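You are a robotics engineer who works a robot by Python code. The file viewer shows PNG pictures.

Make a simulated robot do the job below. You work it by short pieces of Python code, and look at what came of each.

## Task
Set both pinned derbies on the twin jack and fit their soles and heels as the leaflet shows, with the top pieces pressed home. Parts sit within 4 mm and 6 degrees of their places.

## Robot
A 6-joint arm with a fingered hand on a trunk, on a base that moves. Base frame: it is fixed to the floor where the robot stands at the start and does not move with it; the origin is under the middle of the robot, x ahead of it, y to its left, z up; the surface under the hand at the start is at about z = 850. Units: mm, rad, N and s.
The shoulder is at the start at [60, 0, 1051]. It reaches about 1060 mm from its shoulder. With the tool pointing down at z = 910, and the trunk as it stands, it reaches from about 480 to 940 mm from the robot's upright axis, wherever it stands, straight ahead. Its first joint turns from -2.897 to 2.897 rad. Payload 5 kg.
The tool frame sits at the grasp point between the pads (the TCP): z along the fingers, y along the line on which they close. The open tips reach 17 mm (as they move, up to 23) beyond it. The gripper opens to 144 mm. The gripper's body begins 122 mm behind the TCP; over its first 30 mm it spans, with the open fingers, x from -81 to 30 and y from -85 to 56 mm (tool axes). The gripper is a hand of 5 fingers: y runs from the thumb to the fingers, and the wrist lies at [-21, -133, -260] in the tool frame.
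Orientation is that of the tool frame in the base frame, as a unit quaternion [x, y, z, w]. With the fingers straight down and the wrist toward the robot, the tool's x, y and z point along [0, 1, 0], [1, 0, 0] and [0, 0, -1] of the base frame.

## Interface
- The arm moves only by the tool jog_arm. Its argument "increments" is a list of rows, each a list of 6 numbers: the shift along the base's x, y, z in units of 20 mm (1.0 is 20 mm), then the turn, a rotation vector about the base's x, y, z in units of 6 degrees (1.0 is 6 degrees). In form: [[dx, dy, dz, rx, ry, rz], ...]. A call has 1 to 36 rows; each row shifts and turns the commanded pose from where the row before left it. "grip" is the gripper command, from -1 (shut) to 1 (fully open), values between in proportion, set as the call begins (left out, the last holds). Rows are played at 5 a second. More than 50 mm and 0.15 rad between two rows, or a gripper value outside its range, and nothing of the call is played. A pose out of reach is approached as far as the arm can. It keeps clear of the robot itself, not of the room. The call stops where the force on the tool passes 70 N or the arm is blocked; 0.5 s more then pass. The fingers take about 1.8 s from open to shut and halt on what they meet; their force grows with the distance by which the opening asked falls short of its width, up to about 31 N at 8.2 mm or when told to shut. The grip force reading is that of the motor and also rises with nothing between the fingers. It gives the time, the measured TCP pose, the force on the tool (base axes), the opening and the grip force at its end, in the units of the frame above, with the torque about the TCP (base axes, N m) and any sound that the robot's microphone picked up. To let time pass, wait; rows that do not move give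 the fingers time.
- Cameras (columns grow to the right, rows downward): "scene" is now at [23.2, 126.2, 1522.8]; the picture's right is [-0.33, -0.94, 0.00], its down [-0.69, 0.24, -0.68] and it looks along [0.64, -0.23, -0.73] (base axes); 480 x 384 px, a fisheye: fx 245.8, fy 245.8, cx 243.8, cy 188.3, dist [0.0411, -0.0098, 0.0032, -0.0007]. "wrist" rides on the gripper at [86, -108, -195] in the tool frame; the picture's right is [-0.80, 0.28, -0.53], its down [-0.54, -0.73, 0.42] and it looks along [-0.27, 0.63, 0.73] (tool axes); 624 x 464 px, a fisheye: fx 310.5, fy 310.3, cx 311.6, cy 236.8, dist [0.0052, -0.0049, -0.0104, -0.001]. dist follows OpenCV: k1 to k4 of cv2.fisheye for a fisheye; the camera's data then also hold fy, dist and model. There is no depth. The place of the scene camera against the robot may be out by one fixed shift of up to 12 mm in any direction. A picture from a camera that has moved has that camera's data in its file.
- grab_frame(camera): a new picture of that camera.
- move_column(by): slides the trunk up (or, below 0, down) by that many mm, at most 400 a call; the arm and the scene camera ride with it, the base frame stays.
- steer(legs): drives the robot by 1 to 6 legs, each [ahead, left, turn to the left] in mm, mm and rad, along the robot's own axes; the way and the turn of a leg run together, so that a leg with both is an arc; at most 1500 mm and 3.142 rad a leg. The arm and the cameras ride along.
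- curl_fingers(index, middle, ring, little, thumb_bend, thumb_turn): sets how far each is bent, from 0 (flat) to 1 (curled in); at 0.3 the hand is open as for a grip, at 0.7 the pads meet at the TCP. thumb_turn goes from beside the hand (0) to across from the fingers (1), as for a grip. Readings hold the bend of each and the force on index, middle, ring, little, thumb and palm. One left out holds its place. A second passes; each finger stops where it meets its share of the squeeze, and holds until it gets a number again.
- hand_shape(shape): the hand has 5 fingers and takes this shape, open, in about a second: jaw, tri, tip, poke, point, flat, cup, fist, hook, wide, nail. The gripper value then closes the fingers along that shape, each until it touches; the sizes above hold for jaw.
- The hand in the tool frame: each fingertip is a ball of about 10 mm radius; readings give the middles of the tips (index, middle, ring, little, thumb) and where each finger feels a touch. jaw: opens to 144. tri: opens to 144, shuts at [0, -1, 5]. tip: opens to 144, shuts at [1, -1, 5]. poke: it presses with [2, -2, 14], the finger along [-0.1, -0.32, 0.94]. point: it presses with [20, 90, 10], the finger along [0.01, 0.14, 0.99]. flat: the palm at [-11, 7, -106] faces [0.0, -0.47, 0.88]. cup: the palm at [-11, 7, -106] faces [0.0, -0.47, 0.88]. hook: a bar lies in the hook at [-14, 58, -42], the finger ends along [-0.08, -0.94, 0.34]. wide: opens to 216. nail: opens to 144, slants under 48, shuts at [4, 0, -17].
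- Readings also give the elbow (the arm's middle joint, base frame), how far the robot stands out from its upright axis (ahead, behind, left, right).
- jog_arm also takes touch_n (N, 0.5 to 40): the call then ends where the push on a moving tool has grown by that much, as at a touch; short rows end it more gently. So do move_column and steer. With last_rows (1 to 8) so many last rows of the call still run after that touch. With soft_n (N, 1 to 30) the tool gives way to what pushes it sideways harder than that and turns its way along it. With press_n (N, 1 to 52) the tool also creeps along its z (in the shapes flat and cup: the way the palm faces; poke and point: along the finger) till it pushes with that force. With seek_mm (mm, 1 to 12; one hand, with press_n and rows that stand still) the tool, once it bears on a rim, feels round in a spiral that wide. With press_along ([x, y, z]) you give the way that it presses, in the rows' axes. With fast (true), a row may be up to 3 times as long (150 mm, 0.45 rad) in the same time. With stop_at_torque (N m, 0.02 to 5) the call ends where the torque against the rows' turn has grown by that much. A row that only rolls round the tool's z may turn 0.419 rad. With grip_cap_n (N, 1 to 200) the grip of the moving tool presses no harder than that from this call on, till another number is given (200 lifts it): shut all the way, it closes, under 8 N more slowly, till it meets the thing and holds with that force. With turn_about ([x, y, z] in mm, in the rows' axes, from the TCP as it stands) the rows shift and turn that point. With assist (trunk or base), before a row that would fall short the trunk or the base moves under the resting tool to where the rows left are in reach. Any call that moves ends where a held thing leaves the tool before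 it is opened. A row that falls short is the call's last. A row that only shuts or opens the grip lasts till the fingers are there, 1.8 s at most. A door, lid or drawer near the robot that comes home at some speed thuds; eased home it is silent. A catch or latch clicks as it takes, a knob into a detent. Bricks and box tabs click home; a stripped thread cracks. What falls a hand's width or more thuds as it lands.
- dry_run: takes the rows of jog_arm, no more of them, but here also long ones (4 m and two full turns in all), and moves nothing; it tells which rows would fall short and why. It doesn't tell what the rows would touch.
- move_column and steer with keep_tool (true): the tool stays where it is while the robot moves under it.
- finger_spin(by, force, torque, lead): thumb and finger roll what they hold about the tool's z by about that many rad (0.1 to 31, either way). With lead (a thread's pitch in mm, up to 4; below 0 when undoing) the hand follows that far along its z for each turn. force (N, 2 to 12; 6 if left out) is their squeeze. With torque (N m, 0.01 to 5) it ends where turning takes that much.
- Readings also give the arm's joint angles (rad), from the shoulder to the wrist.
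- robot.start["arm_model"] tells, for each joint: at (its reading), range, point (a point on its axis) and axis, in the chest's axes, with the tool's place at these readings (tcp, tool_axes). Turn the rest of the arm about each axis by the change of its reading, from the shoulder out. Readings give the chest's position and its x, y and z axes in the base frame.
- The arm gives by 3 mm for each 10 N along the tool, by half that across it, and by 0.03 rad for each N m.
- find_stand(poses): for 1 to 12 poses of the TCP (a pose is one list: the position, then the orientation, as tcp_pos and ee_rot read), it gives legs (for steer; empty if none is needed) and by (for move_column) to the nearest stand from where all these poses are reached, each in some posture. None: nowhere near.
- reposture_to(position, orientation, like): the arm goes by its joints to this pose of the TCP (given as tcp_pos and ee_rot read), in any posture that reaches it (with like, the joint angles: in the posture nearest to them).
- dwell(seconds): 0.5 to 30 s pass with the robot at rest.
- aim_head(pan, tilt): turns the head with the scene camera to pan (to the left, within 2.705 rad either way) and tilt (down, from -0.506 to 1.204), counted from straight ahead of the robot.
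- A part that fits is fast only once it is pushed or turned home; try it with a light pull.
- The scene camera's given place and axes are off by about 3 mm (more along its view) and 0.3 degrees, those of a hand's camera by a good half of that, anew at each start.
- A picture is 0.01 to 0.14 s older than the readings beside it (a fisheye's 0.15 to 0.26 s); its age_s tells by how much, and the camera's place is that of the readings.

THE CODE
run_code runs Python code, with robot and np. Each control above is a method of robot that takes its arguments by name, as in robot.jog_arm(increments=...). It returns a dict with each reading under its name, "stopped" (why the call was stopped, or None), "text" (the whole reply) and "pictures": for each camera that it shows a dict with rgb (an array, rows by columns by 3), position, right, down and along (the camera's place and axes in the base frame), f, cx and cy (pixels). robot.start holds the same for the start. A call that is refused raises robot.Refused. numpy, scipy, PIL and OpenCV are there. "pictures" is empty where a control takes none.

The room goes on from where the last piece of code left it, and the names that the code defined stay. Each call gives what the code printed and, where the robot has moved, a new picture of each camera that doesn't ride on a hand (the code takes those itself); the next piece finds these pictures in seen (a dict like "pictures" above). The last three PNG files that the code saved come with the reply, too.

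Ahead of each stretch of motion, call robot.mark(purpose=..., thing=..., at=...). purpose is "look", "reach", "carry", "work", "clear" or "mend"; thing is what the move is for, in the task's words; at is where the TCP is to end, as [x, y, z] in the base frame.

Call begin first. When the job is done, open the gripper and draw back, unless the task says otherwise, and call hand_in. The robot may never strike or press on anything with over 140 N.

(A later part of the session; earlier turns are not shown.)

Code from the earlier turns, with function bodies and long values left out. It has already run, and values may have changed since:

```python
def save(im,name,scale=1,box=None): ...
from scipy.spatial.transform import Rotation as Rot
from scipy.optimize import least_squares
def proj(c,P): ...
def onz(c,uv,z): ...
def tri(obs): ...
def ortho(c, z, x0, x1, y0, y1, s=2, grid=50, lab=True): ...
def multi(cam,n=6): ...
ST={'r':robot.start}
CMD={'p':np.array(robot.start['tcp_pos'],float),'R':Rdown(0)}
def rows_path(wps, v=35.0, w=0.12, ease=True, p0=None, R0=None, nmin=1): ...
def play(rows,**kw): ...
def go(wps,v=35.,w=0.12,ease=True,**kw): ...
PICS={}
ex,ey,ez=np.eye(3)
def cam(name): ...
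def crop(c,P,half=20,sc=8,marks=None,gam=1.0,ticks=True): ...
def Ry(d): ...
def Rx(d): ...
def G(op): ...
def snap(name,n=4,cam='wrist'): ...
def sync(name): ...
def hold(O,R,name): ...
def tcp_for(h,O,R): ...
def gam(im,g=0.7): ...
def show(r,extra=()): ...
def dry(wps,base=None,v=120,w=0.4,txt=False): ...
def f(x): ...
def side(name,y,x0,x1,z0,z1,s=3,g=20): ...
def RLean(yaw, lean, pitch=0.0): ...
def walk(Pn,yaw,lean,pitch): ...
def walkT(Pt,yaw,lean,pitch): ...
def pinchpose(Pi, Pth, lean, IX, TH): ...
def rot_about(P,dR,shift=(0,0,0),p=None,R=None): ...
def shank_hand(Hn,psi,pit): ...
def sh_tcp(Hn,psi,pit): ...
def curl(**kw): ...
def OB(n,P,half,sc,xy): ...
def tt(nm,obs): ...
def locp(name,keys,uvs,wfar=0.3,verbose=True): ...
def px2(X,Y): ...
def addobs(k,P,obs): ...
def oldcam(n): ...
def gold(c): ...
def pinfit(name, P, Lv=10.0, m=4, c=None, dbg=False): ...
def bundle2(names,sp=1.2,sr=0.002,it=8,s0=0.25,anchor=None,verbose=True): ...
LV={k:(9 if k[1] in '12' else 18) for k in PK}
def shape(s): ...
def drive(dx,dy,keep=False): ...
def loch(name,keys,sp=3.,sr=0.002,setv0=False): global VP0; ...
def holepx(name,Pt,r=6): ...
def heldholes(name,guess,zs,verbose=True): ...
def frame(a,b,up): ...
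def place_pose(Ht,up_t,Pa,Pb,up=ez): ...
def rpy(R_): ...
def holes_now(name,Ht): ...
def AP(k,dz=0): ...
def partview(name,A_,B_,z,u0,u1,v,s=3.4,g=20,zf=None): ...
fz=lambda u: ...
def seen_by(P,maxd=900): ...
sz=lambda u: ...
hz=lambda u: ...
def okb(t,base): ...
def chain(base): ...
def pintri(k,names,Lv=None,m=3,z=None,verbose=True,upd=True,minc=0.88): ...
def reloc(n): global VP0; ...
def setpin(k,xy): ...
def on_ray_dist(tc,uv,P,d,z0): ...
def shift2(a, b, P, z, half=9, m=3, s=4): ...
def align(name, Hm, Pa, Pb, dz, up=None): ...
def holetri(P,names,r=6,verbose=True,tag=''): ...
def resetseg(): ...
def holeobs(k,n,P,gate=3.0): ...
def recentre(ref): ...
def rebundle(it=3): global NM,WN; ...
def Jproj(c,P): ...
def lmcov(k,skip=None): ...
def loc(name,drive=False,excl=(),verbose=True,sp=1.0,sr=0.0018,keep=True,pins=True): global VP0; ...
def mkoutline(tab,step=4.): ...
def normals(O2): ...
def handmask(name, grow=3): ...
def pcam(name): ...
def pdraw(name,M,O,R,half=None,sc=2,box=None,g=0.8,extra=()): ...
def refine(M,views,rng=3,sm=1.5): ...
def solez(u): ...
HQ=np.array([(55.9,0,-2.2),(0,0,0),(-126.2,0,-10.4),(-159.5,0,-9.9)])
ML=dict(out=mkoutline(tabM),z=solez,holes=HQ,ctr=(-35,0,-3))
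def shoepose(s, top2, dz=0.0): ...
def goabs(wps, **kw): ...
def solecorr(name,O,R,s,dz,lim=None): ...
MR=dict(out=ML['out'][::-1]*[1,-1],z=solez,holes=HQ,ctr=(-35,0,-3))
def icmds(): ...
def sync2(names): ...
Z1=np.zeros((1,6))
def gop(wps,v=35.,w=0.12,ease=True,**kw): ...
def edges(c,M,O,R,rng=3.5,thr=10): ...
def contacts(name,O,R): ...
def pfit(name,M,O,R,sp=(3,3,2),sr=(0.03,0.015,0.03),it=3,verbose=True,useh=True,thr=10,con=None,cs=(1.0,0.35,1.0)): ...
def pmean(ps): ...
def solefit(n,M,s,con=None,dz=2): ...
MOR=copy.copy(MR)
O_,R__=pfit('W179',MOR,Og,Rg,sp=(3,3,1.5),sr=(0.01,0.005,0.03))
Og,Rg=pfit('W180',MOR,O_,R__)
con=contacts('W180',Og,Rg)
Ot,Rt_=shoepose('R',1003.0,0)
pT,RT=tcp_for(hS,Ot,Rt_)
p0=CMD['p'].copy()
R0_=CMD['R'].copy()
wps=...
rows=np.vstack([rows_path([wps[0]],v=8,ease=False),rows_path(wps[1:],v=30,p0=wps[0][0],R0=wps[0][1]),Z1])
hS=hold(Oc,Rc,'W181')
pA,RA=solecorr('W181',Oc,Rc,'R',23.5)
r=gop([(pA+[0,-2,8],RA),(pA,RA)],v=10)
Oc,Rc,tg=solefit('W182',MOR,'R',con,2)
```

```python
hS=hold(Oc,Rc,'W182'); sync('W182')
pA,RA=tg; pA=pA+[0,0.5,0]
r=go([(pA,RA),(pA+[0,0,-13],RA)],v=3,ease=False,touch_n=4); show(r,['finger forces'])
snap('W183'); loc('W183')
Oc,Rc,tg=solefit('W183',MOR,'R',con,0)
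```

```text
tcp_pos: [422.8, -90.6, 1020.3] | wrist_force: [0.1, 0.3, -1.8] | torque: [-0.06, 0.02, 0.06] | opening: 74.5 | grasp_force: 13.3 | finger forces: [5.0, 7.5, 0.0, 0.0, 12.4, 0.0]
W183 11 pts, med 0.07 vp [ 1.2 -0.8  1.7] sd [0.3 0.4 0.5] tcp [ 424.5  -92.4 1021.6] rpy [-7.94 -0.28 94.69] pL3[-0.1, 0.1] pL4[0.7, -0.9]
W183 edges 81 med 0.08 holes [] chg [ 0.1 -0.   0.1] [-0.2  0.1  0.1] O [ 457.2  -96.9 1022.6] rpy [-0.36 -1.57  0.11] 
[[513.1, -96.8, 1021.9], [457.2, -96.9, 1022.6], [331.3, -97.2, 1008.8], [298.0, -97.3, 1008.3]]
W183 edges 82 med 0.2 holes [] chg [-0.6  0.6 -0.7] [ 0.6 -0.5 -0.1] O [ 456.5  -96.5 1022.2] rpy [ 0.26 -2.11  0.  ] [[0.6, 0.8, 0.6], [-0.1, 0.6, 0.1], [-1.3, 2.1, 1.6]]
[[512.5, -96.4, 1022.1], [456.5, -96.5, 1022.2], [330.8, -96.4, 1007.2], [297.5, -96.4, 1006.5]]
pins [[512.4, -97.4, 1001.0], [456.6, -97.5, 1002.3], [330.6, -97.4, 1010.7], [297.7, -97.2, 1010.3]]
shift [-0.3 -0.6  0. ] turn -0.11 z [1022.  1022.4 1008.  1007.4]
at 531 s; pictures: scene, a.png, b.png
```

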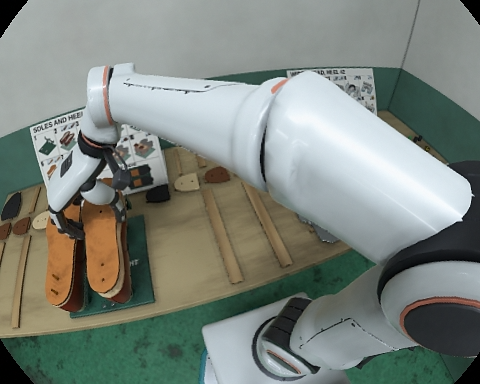

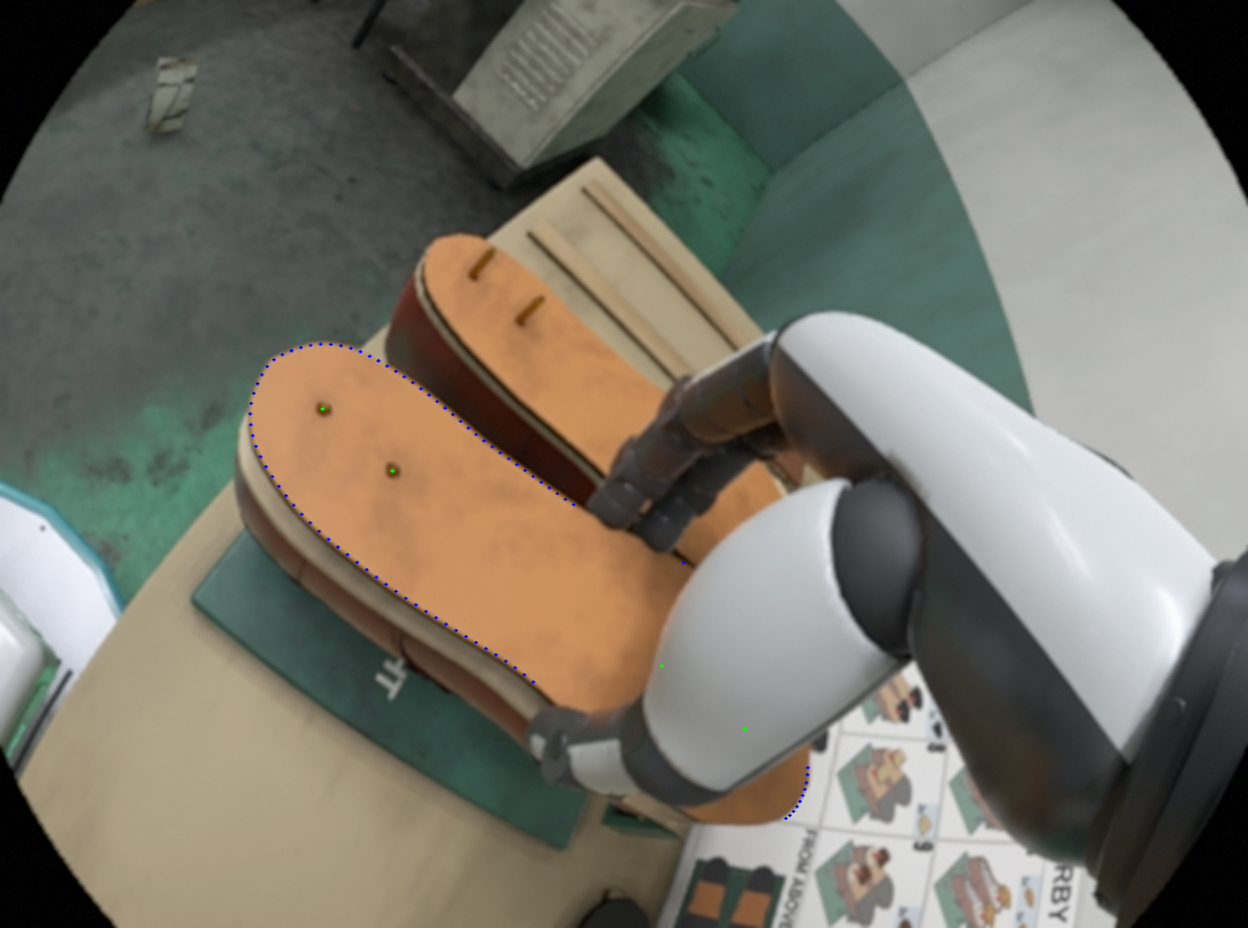

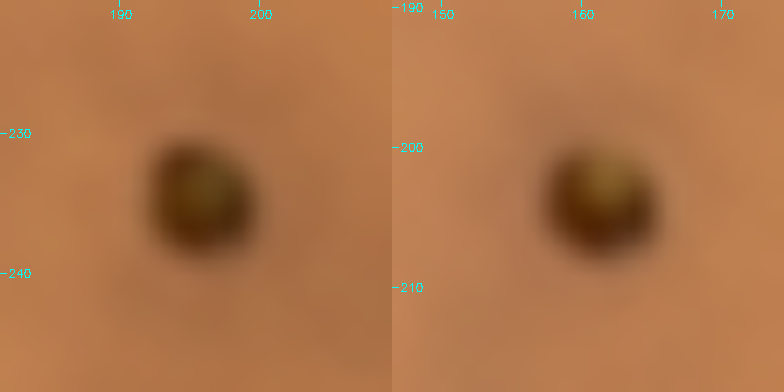

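```python
hS=hold(Oc,Rc,'W183'); sync('W183')
pA,RA=rot_about([400,-97,1012],Ry(0.6),(-0.1,-0.3,0))
r=go([(pA+[0,0,-4],RA),(pA+[0,0,-21],RA)],v=3,ease=False,touch_n=5); show(r,['finger forces'])
snap('W184'); loc('W184')
Oc,Rc,tg=solefit('W184',MOR,'R',None,0)
```

```text
stopped: stopped in row 8: the force on the tool changed by as much as was asked; the commanded pose now lies on the row's line, as far along as the tool got | tcp_pos: [423.9, -92.2, 1002.3] | wrist_force: [-0.6, -0.3, 0.1] | torque: [-0.01, 0.0, -0.03] | opening: 74.6 | grasp_force: 13.0 | finger forces: [4.7, 8.2, 0.0, 0.0, 12.6, 0.0]
W184 14 pts, med 0.18 vp [-0.1  0.5 -0.4] sd [0.2 0.3 0.4] tcp [ 424.2  -92.4 1001.4] rpy [-7.43 -0.28 94.72] pL3[-0.2, 0.4] pL4[0.8, -1.0] pR3[0.3, -0.7] pR4[0.1, -0.5]
W184 edges 81 med 0.08 holes [] chg [ 0.1 -0.1  0.2] [-0.1  0.1  0. ] O [ 457.   -96.9 1002.6] rpy [-0.43 -1.02  0.03] 
[[513.0, -96.9, 1001.4], [457.0, -96.9, 1002.6], [331.0, -97.1, 989.9], [297.7, -97.1, 989.8]]
pins [[512.4, -97.4, 1001.0], [456.6, -97.5, 1002.3], [330.6, -97.4, 1010.7], [297.7, -97.2, 1010.3]]
shift [-0.3 -0.4  0. ] turn -0.1 z [1001.4 1002.6  989.9  989.8]
at 533 s; pictures: scene, a.png, b.png
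```

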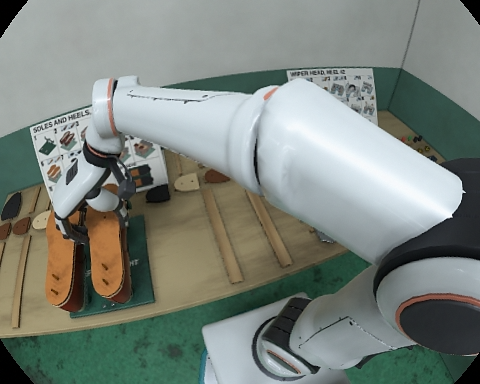

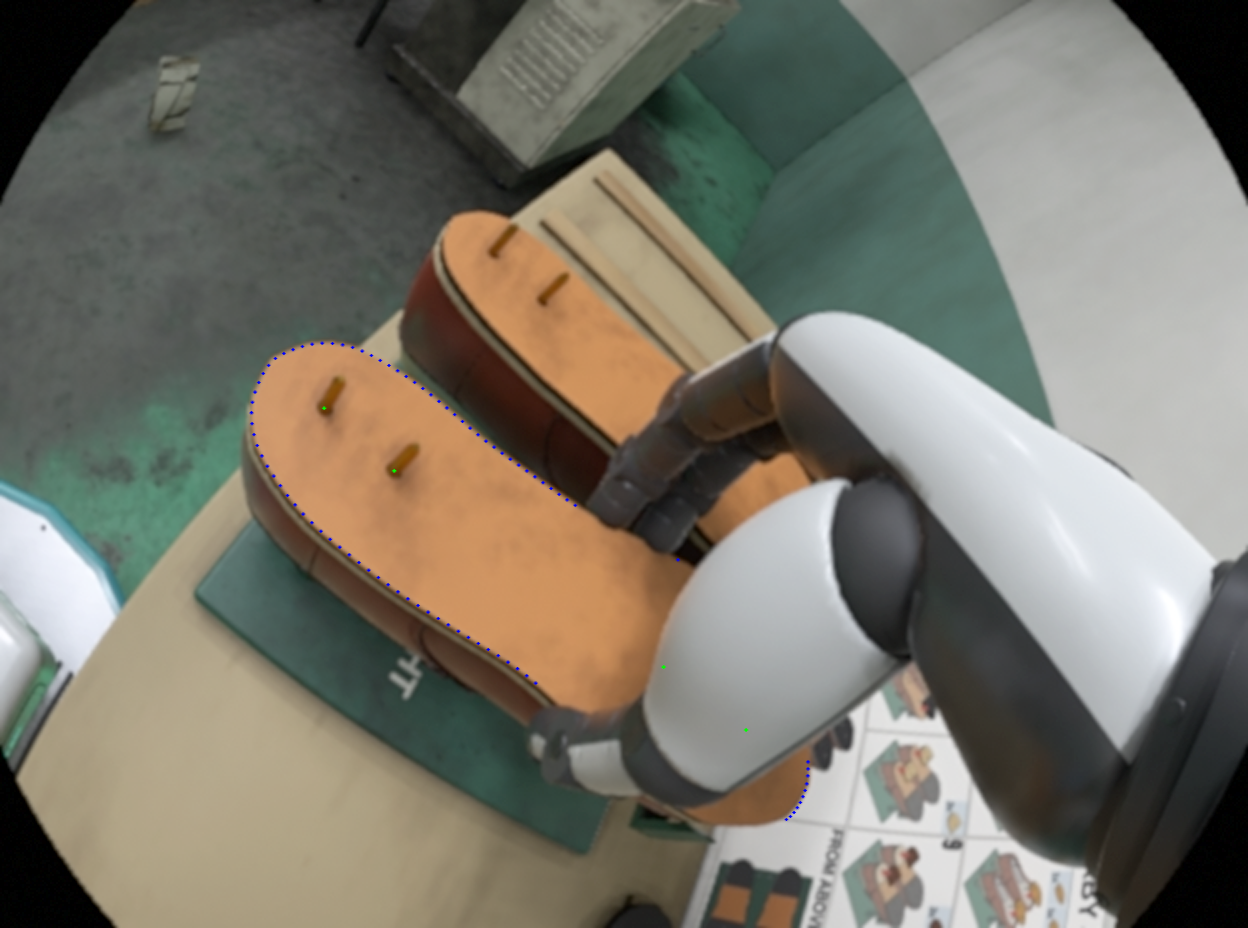

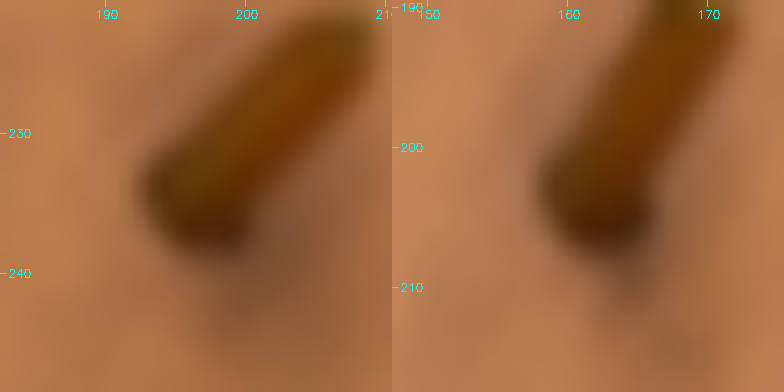

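```python
sync('W184'); p0=CMD['p'].copy(); R0_=CMD['R'].copy()
pV=np.array([510,-125,1058.])
robot.mark(purpose='clear',thing='outsole on the right derby',at=pV.tolist())
r=play(np.zeros((2,6)),grip=G(92),grip_cap_n=200); show(r)
r=gop([(p0+[0,0,28],R0_),(pV,RLean(93,4))],v=25); show(r)
LV['R1']=0; LV['R2']=0
snap('W185'); loc('W185')
Om,Rm_=shoepose('R',1002.8)
OoR,RoR=pfit('W185',MOR,Om,Rm_,useh=False); print((OoR+HQ@RoR.T).round(1))
save(pdraw('W185',MOR,OoR,RoR),'a.png')
c=cam('W185')
save(np.hstack([crop(c,AP(k,-2),half=16,sc=10,marks=[(AP(k),(255,0,0))]) for k in ['R1','R2','L1','L2']]),'b.png')
print(seen_by([[703,-487,862],[840,-487,862],[703,-570,855],[840,-570,855]]))
print(seen_by([[703,370,862],[840,370,862],[703,465,855],[840,465,855]]))
```

```text
tcp_pos: [423.6, -92.2, 1001.8] | wrist_force: [-0.6, -1.3, 0.4] | torque: [0.0, 0.01, 0.05] | opening: 91.0 | grasp_force: 0.0
tcp_pos: [510.5, -123.8, 1057.9] | wrist_force: [-0.2, -1.0, -0.7] | torque: [0.01, -0.02, -0.03] | opening: 91.8 | grasp_force: 0.1
W185 19 pts, med 0.11 vp [ 0.1 -0.3 -0.2] sd [0.3 0.2 0.3] tcp [ 510.8 -124.4 1057.9] rpy [-4.02 -0.29 93.28] pL3[-0.1, 0.4] pL4[0.4, -1.1] pR3[-0.1, -0.6] pR4[0.1, -0.3]
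W185 edges 147 med 0.1 holes [] chg [ 0.2  1.3 -2. ] [-0.3  0.6  0.5] O [ 457.   -95.8 1000.5] rpy [-0.28 -0.49  0.48] 
[[ 512.9  -95.4  998.8]
 [ 457.   -95.8 1000.5]
 [ 330.9  -96.9  989. ]
 [ 297.5  -97.2  989.2]]
[(928, 'W139'), (935, 'W135'), (937, 'W136'), (938, 'W137'), (940, 'W138'), (973, 'W14')]
[(265, 'W86'), (271, 'W87'), (271, 'W88'), (281, 'W89'), (284, 'W93'), (352, 'W68')]
at 536 s; pictures: scene, a.png, b.png
```

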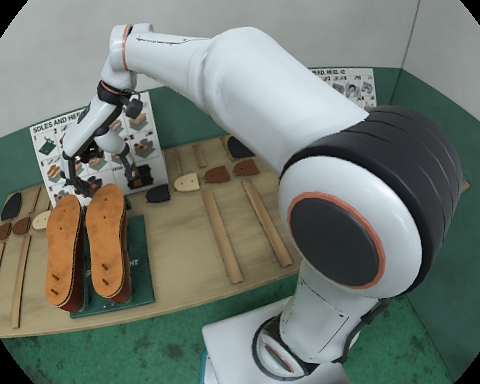

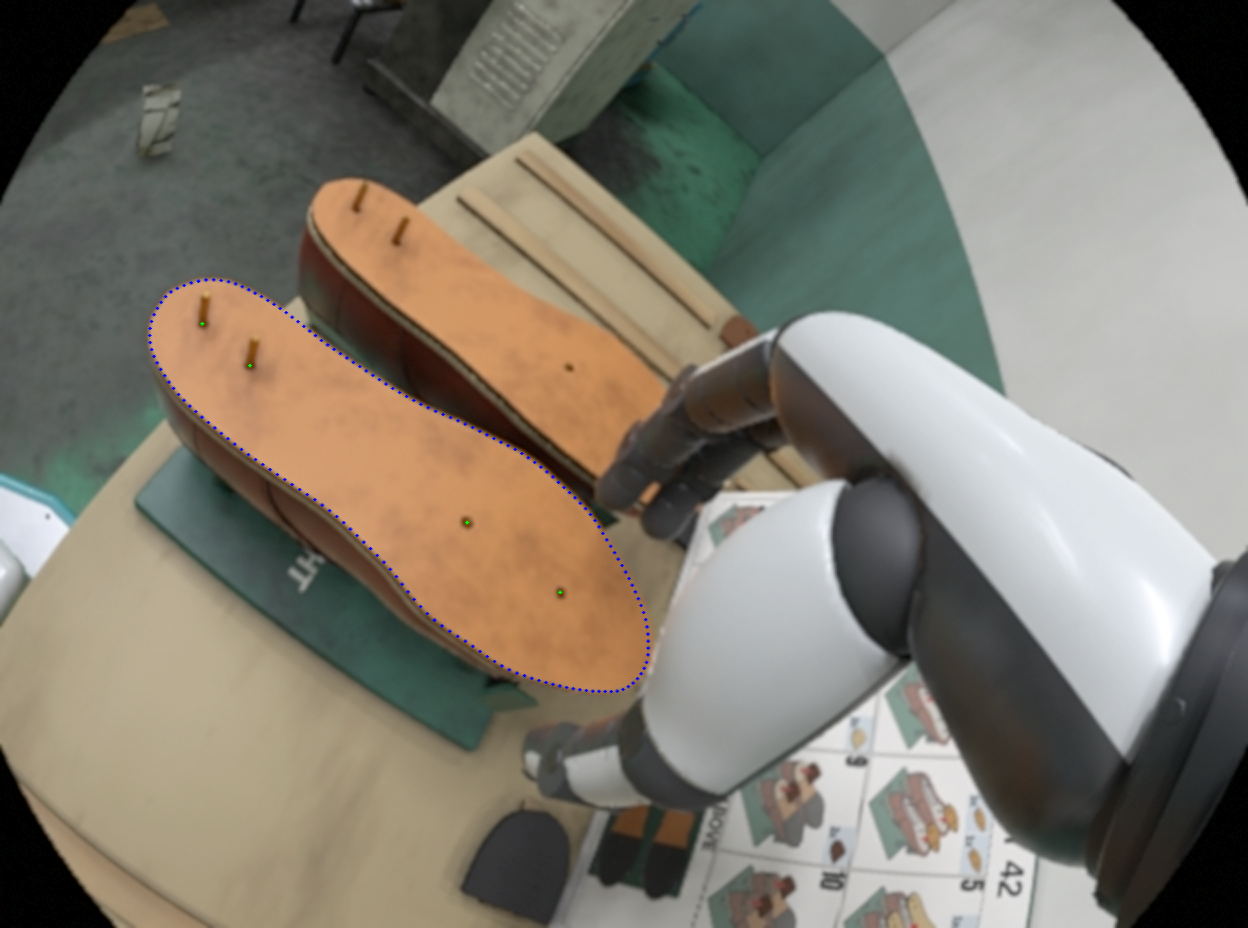

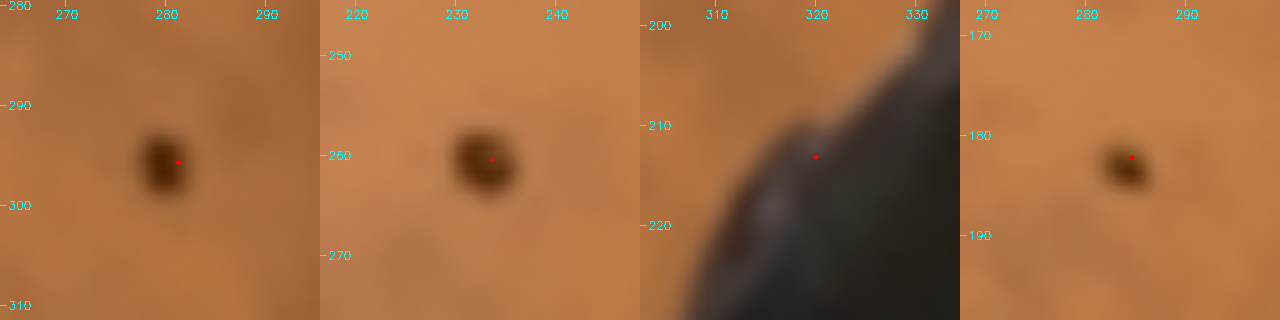

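```python
def og(n,z,x0,x1,y0,y1,s=3,g=0.55,grid=20): return gam(ortho(cam(n),z,x0,x1,y0,y1,s=s,grid=grid),g)
save(np.hstack([og(n,863,685,865,350,480) for n in ['W86','W93','W167']]),'a.png')
save(np.hstack([og(n,860,685,865,-595,-465) for n in ['W176','W177','W139']]),'b.png')
save(np.hstack([crop(cam('W176'),[420,435],half=45,sc=6,gam=0.55),crop(cam('W177'),[445,435],half=45,sc=6,gam=0.55)]),'c.png')
```

```text
at 536 s; pictures: a.png, b.png, c.png
```

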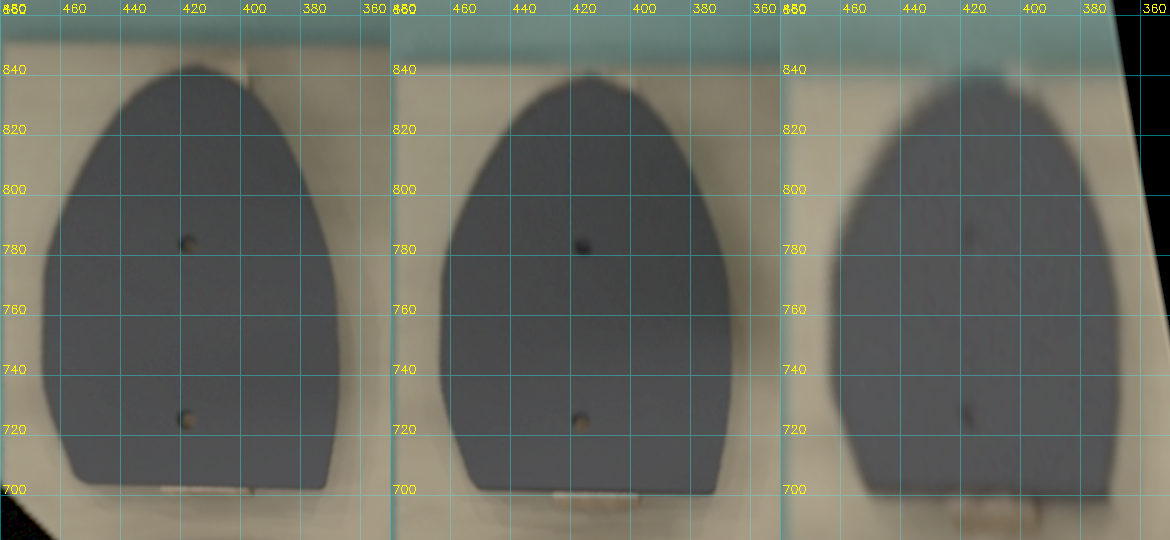

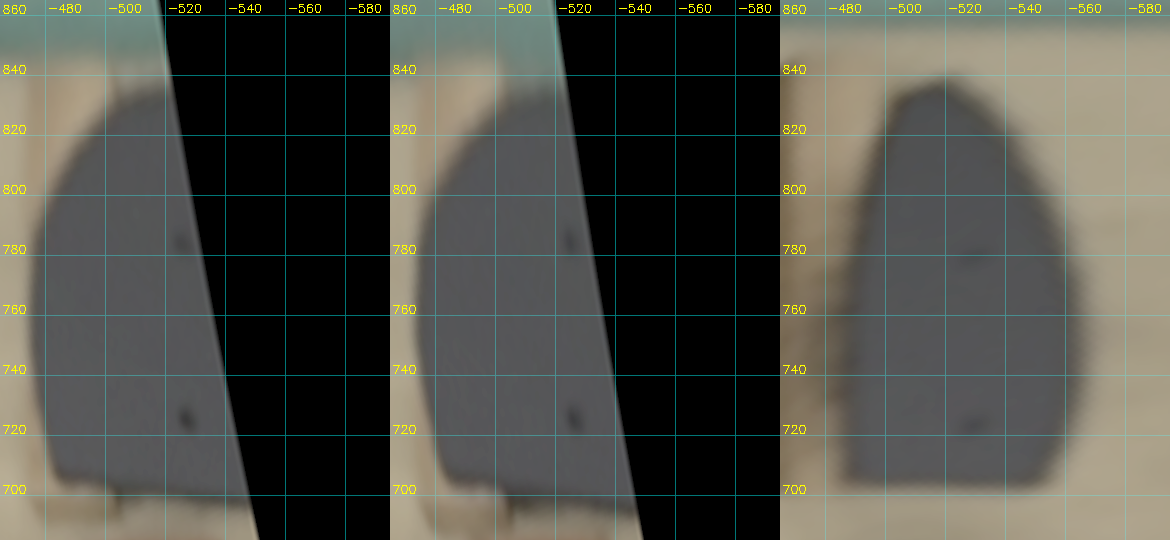

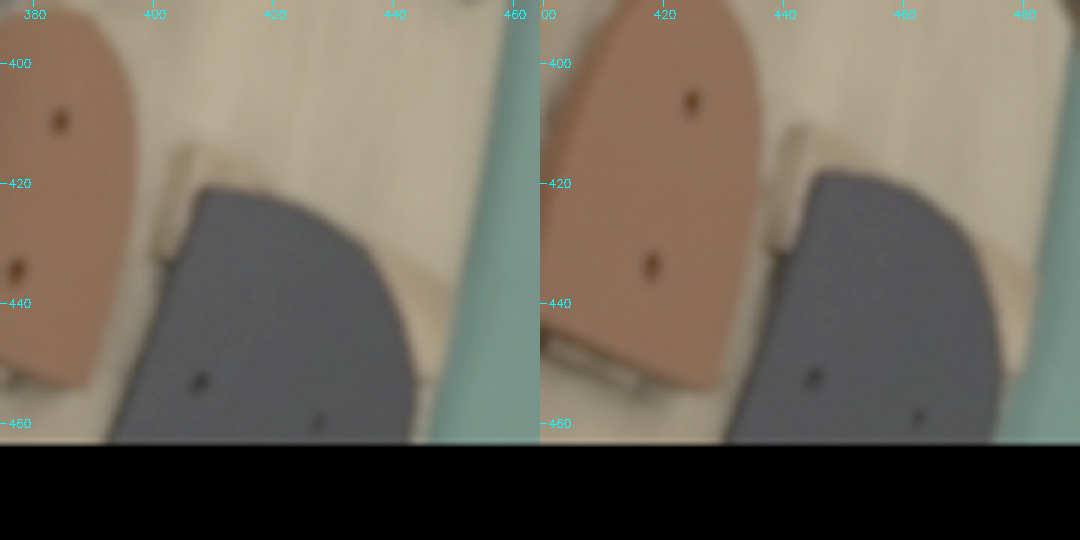

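```python
print({k:(v if k not in('out','last') else np.shape(v[0])) for k,v in ML.items()})
def mfit(names,M,O,R,sp=(4,4,4),sr=(0.08,0.05,0.05),rngs=(5,3,1.8,1.8),thr=10,verbose=True,useh=False):
    O0,R0=O.copy(),R.copy(); ctr=np.array(M['ctr'],float); sc=np.r_[sp,sr]; x=np.zeros(6); cs={n:pcam(n) for n in names}
    def pose(x):
        y=x*sc; Rn=R0@Rot.from_rotvec(y[3:]).as_matrix(); return O0+R0@(ctr+y[:3])-Rn@ctr,Rn
    N2=normals(M['out']); Qa=np.c_[M['out'],M['z'](M['out'][:,0])]; Na=np.c_[N2,np.zeros(len(N2))]
    for rg in rngs:
        O,R=pose(x); D_=[]
        for n,c in cs.items():
            off,w_=edges(c,M,O,R,rng=rg,thr=thr); k=~np.isnan(off)
            # only edges whose side face is turned away from the camera (clean silhouettes) or all, with the lower edge as silhouette
            Q3=Qa[k].copy(); N3=Na[k]
            ue=proj(c,O+(Q3+N3*off[k,None])@R.T)
            if M.get('th'):
                fac=np.sum((N3@R.T)*(c['position']-(O+Q3@R.T)),1)>0; Q3[fac,2]-=M['th']
            tn=proj(c,O+(Q3+np.cross(ez,N3))@R.T)-proj(c,O+Q3@R.T); tn/=np.linalg.norm(tn,axis=1)[:,None]+1e-9
            D_.append((c,Q3,ue,np.c_[tn[:,1],-tn[:,0]]))
        def res(x):
            O_,R_=pose(x); return [np.sum((proj(c,O_+Q3@R_.T)-ue)*nn,1) if len(Q3) else np.zeros(0) for c,Q3,ue,nn in D_]
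        def f(x):
            e=np.concatenate(res(x))/0.6; return np.r_[np.sign(e)*np.sqrt(np.sqrt(1+e**2*2)-1),x]
        x=least_squares(f,x).x
    O,R=pose(x)
    if verbose: print([(n,len(e),np.median(np.abs(e)).round(2) if len(e) else None) for n,e in zip(names,res(x))],'O',O.round(1),'rpy',Rot.from_matrix(R).as_euler('xyz',degrees=True).round(2))
    return O,R
def halfmodel(M,u0=-22.,inset=0.):
    o=M['out']-normals(M['out'])*inset; k=o[:,0]>u0+1.5
    i0=np.where(k&~np.roll(k,1))[0][0]; a=np.roll(o,-i0,0)[:k.sum()]
    n=int(abs(a[0,1]-a[-1,1])/4); rear=np.c_[np.full(n-1,u0),np.linspace(a[-1,1],a[0,1],n+1)[1:-1]]
    return dict(out=np.vstack([a,rear]),z=solez,holes=[HQ[0],HQ[1]],ctr=[45,0,0],hc=6,gam=2.2,th=3.5)
MHL=halfmodel(ML); MHR=halfmodel(MR)
OhL,RhL=mfit(['W86','W87','W88','W89','W93','W167','W168'],MHL,np.array([724,416,864.]),np.eye(3),thr=5)
save(np.hstack([pdraw(n,MHL,OhL,RhL,sc=3,g=0.6,box=(lambda u:(max(int(u[0])-90,0),max(min(int(u[1])-90,284),0),max(int(u[0])-90,0)+180,max(min(int(u[1])-90,284),0)+180))(proj(cam(n),OhL+[45,0,0]))) for n in ['W86','W93','W167']]),'a.png')
```

```text
{'out': (2,), 'z': <function solez at 0x7fb55fcb96c0>, 'holes': array([[  55.9,    0. ,   -2.2],
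       [   0. ,    0. ,    0. ],
       [-126.2,    0. ,  -10.4],
       [-159.5,    0. ,   -9.9]]), 'ctr': (-35, 0, -3), 'last': (131, 2)}
[('W86', 40, np.float64(1.03)), ('W87', 64, np.float64(0.27)), ('W88', 73, np.float64(0.24)), ('W89', 68, np.float64(0.44)), ('W93', 59, np.float64(0.55)), ('W167', 55, np.float64(0.2)), ('W168', 34, np.float64(0.42))] O [727.  417.5 862.9] rpy [-2.6  -3.43 -0.7 ]
at 536 s; pictures: a.png
```

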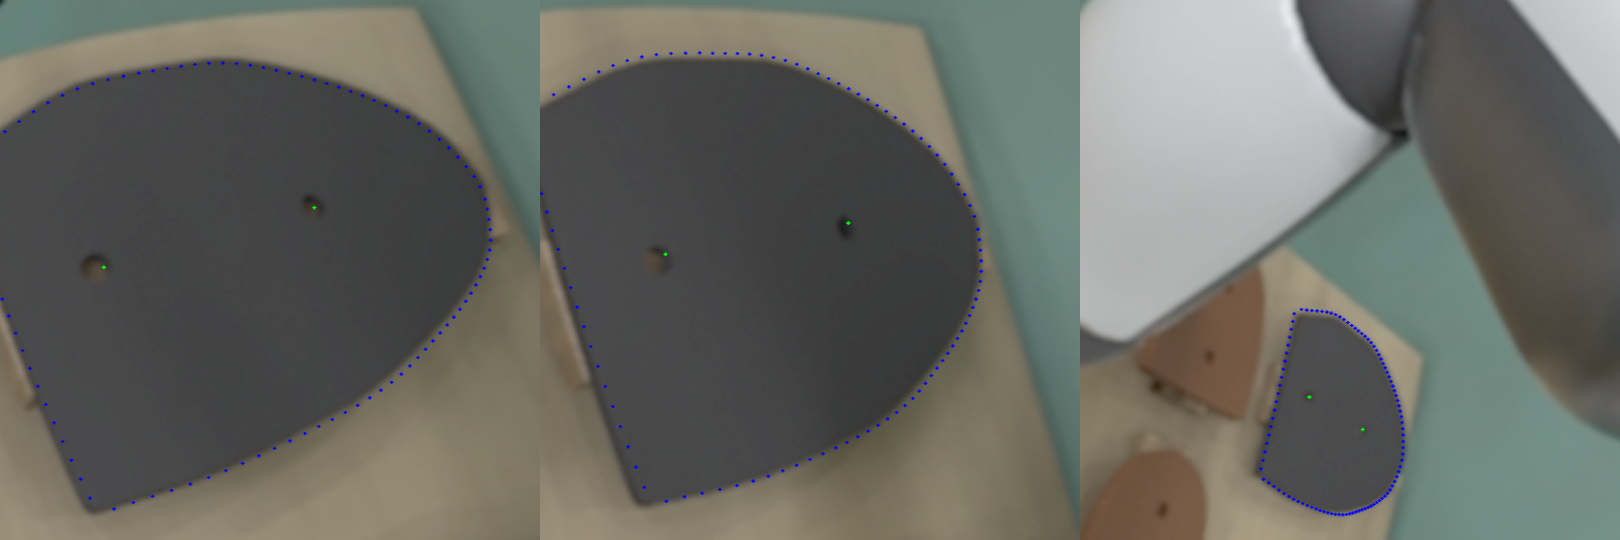

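```python
MHL=halfmodel(ML,-22.5,0.5); MHR=halfmodel(MR,-22.5,0.5)
OhR,RhR=mfit(['W176','W177','W179','W180','W135','W138','W139'],MHR,np.array([724,-526,861.]),Rx(7)@Ry(-3),thr=5,rngs=(6,4,2.5,2))
def pd(n,M,O,R,half=60,sc=4,g=0.6):
    u=proj(cam(n),O+R@np.array(M['ctr'],float)); x0=int(np.clip(u[0]-half,0,624-2*half)); y0=int(np.clip(u[1]-half,0,464-2*half))
    return pdraw(n,M,O,R,sc=sc,g=g,box=(x0,y0,x0+2*half,y0+2*half))
save(np.hstack([pd(n,MHR,OhR,RhR) for n in ['W176','W180','W139']]),'a.png')
W_=OhR+np.c_[MHR['out'],solez(MHR['out'][:,0])]@RhR.T
print(W_[::4].round(0).tolist())
OL2,RL2=mfit(['W176','W177','W179','W180','W135','W138','W139'],MHL,np.array([724,-526,861.]),Rx(7)@Ry(-3),thr=5,rngs=(6,4,2.5,2))
```

```text
[('W176', 33, np.float64(0.14)), ('W177', 33, np.float64(0.23)), ('W179', 32, np.float64(0.18)), ('W180', 33, np.float64(0.27)), ('W135', 18, np.float64(0.19)), ('W138', 18, np.float64(0.13)), ('W139', 24, np.float64(0.16))] O [ 723.5 -529.6  866.6] rpy [ 3.68 -2.23  0.46]
[[707.0, -569.0, 862.0], [722.0, -574.0, 863.0], [737.0, -577.0, 864.0], [753.0, -577.0, 865.0], [769.0, -577.0, 864.0], [785.0, -573.0, 863.0], [800.0, -568.0, 862.0], [815.0, -562.0, 861.0], [829.0, -554.0, 859.0], [840.0, -543.0, 859.0], [844.0, -528.0, 859.0], [838.0, -514.0, 861.0], [827.0, -503.0, 863.0], [813.0, -495.0, 865.0], [798.0, -489.0, 867.0], [783.0, -483.0, 869.0], [768.0, -480.0, 870.0], [752.0, -479.0, 871.0], [736.0, -479.0, 871.0], [720.0, -480.0, 869.0], [704.0, -483.0, 867.0], [701.0, -500.0, 866.0], [701.0, -516.0, 865.0], [701.0, -532.0, 863.0], [701.0, -549.0, 862.0], [701.0, -565.0, 861.0]]
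[('W176', 33, np.float64(0.27)), ('W177', 31, np.float64(0.31)), ('W179', 33, np.float64(0.23)), ('W180', 29, np.float64(0.22)), ('W135', 18, np.float64(0.14)), ('W138', 16, np.float64(0.16)), ('W139', 19, np.float64(0.19))] O [ 723.  -523.2  867.4] rpy [-1.79 -3.37 -2.72]
at 536 s; pictures: a.png
```

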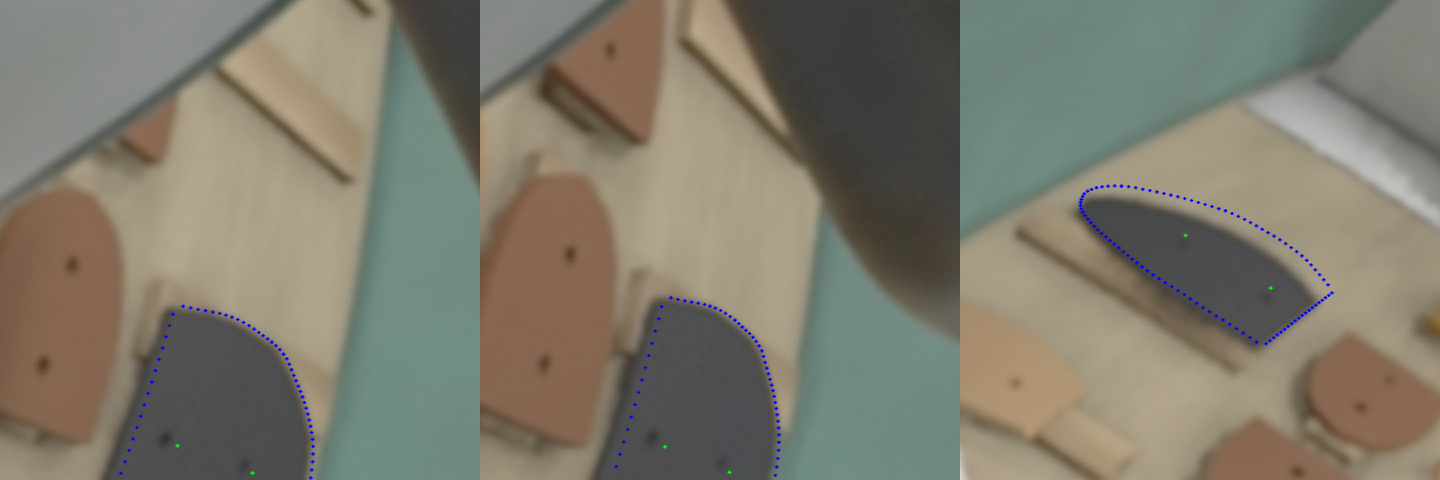

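```python
save(crop(cam('W139'),np.array([765,-525,860.]),half=45,sc=12,gam=0.5),'a.png')
cS=seen['scene']; print(cS.keys())
print([k for k in PICS if not k.startswith('W')])
```

```text
dict_keys(['position', 'right', 'down', 'along', 'f', 'cx', 'cy', 'fy', 'dist', 'model', 'age_s', 'rgb'])
['S0', 'S1', 'S2', 'S3', 'S50', 'S71', 'S95', 'S4']
at 536 s; pictures: a.png
```

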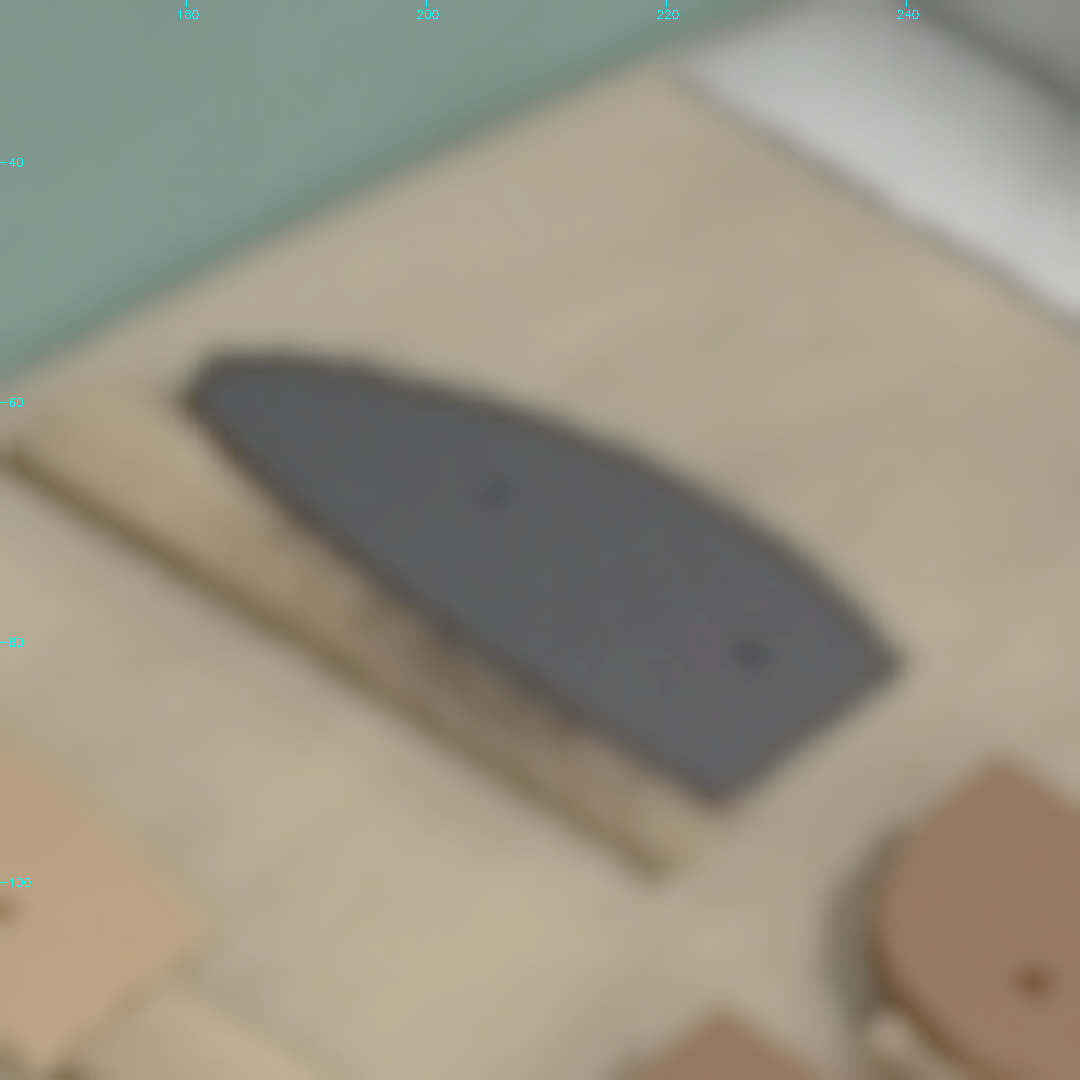

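```python
c1,c2,c3=cam('W139'),cam('W176'),cam('W177')
h2_=tri([(c1,(227.1,80.9)),(c2,(407.7,453.2)),(c3,(445.3,452.3))]); h1_=tri([(c1,(205.8,67.7)),(c2,(427.5,460)),(c3,(462.5,459))])
cl_=tri([(c1,(224.5,92.8)),(c2,(408,420.6)),(c3,(446,417.7))])
print(h2_,h1_,cl_,sep='\n')
# rear right corner: on the ray, at 84 mm from the left corner
for z in (851,853,855,857): P_=onz(c1,(239.8,81.7),z); print(P_.round(1),np.linalg.norm(P_-cl_[0]).round(1))
print(MHR['out'][0],MHR['out'][-21:-18])
```

```text
(array([ 722.52146263, -527.09112829,  861.5563261 ]), [array([-0. ,  0.1]), array([ 0.2, -0.3]), array([0. , 0.4])])
(array([ 778.50038139, -525.992596  ,  862.42755101]), [array([ 0. , -0.1]), array([-0.1, -0.3]), array([-0.1,  0.2])])
(array([ 703.25068497, -484.38205496,  862.31072912]), [array([0., 1.]), array([0.7, 0.1]), array([0.6, 0.7])])
[ 707.  -566.6  851. ] 83.1
[ 706.3 -563.6  853. ] 79.8
[ 705.5 -560.6  855. ] 76.6
[ 704.8 -557.6  857. ] 73.4
[-17.44108835 -39.84321816] [[-18.73651871  46.59115358]
 [-22.5         42.47523111]
 [-22.5         38.35930865]]
at 536 s; pictures: none, as the robot has not moved
```

```python
print(onz(c1,(221,32),850.5).round(0),onz(c1,(254,53),850.5).round(0))
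save(PICS['W139']['rgb'],'a.png',2)
cS=multi('scene',4); PICS['S5']=cS
save(crop(cS,[290,120],half=70,sc=6,gam=0.8),'b.png')
for n in ['S3','S4','S95']: print(n,np.round(PICS[n]['position']))
save(PICS['S4']['rgb'],'c.png',2)
```

```text
[ 858. -721.  850.] [ 748. -716.  850.]
S3 [  80.  -90. 1423.]
S4 [  26.  346. 1423.]
S95 [ -44.  347. 1423.]
at 536 s; pictures: a.png, b.png, c.png
```

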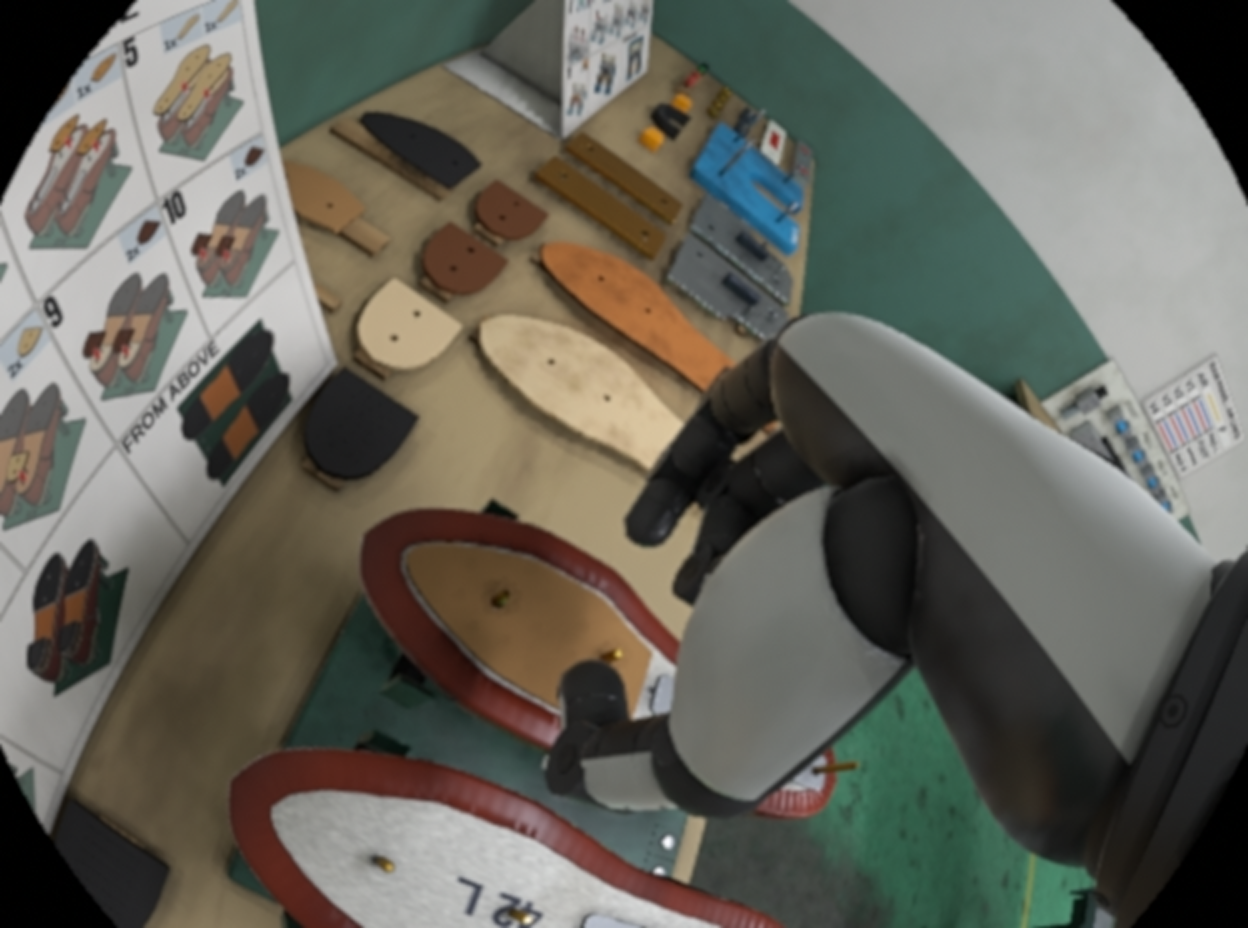

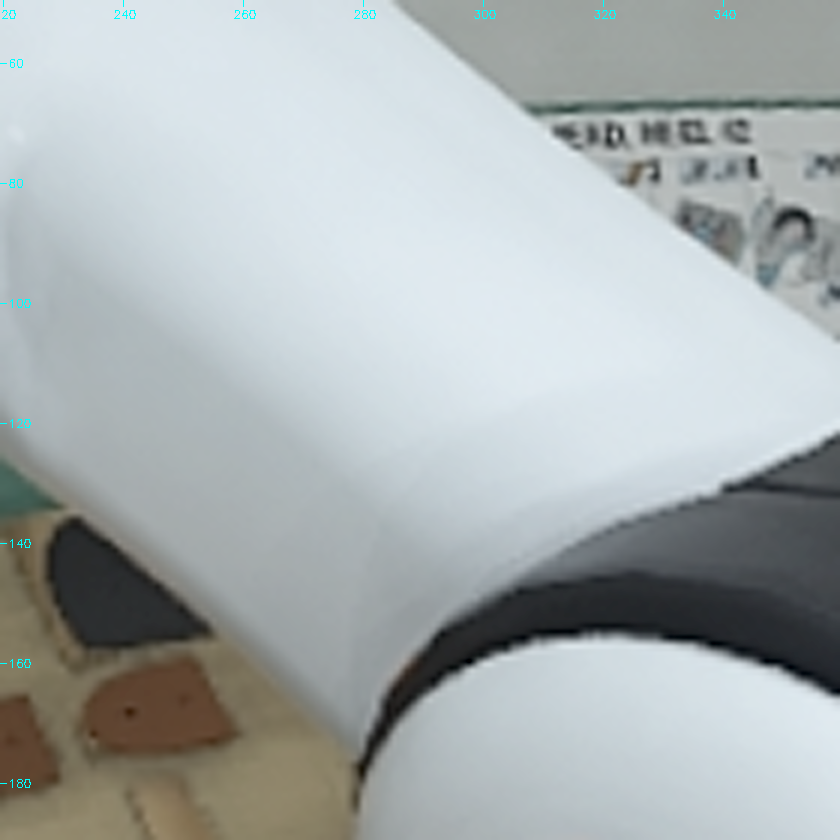

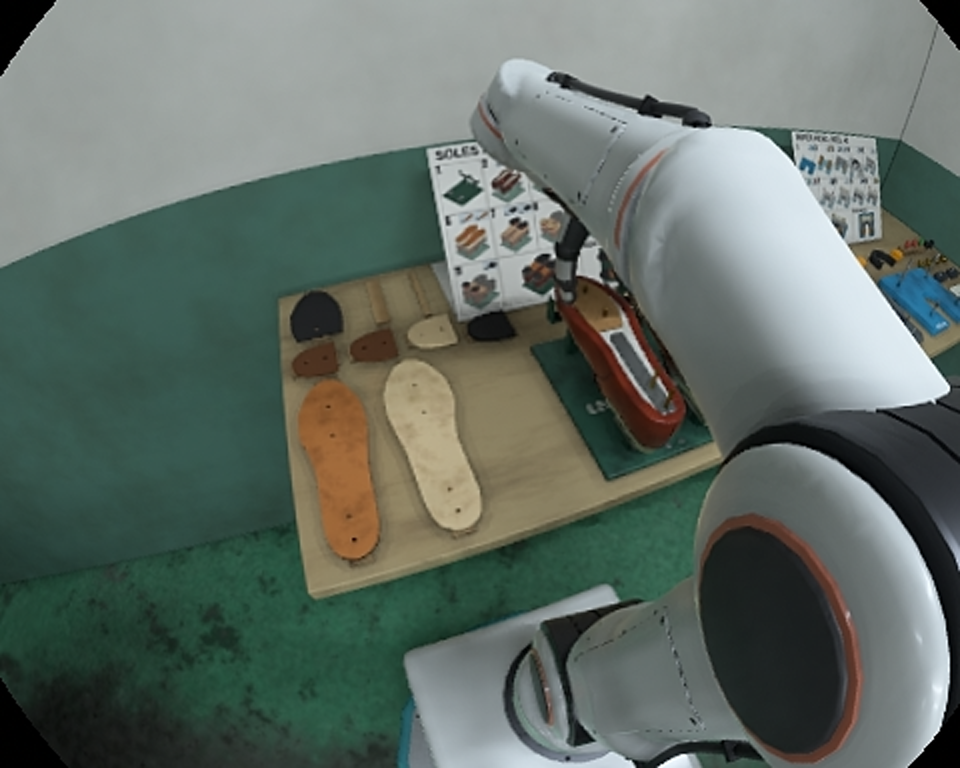

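```python
def edgev(M,u,s):
    o=M['out']; k=(o[:,1]*s>0); a=o[k]; a=a[np.argsort(a[:,0])]; return np.interp(u,a[:,0],a[:,1])
OL_,RL_=shoepose('L',1003); OR_,RR_=shoepose('R',1003)
for u in (-20,-10,0,10,20,30,40,50,60,70,80):
    yl=(OL_+RL_@[u,edgev(ML,u,-1),0])[1]; yr=(OR_+RR_@[u,edgev(MR,u,1),0])[1]
    print(u,'gap',round(yl-yr,1),'R inner/outer',edgev(MR,u,1).round(1),edgev(MR,u,-1).round(1),'L inner/outer',edgev(ML,u,-1).round(1),edgev(ML,u,1).round(1))
o=MHR['out']; x,y=o[:,0],o[:,1]; cr=x*np.roll(y,-1)-np.roll(x,-1)*y; Aa=cr.sum()/2; print(abs(Aa),((x+np.roll(x,-1))*cr).sum()/6/Aa,((y+np.roll(y,-1))*cr).sum()/6/Aa)
print(ST['r']['fingertips'],ST['r']['bend'])
```

```text
-20 gap 26.8 R inner/outer 46.9 -39.7 L inner/outer -46.7 39.4
-10 gap 23.3 R inner/outer 48.5 -42.8 L inner/outer -48.6 42.5
0 gap 19.7 R inner/outer 50.2 -46.1 L inner/outer -50.3 45.8
10 gap 17.8 R inner/outer 51.3 -48.1 L inner/outer -51.0 48.0
20 gap 17.6 R inner/outer 51.4 -48.3 L inner/outer -51.1 48.3
30 gap 18.4 R inner/outer 50.8 -48.2 L inner/outer -50.8 48.2
40 gap 19.6 R inner/outer 50.2 -48.3 L inner/outer -50.0 48.3
50 gap 22.3 R inner/outer 48.9 -47.5 L inner/outer -48.5 47.5
60 gap 27.6 R inner/outer 46.1 -45.2 L inner/outer -45.9 45.2
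70 gap 35.0 R inner/outer 42.2 -42.1 L inner/outer -42.2 42.1
80 gap 42.7 R inner/outer 38.3 -38.5 L inner/outer -38.3 38.5
11588.530151380312 40.504883536273844 1.0434114684357612
[[11.7, 55.4, 6.3], [-11.9, 55.9, 5.7], [-35.0, -9.8, -79.0], [-50.9, -11.0, -87.9], [-0.3, -58.5, 3.9]] [0.45, 0.44, 0.95, 0.96, 0.44, 0.99]
at 536 s; pictures: none, as the robot has not moved
```

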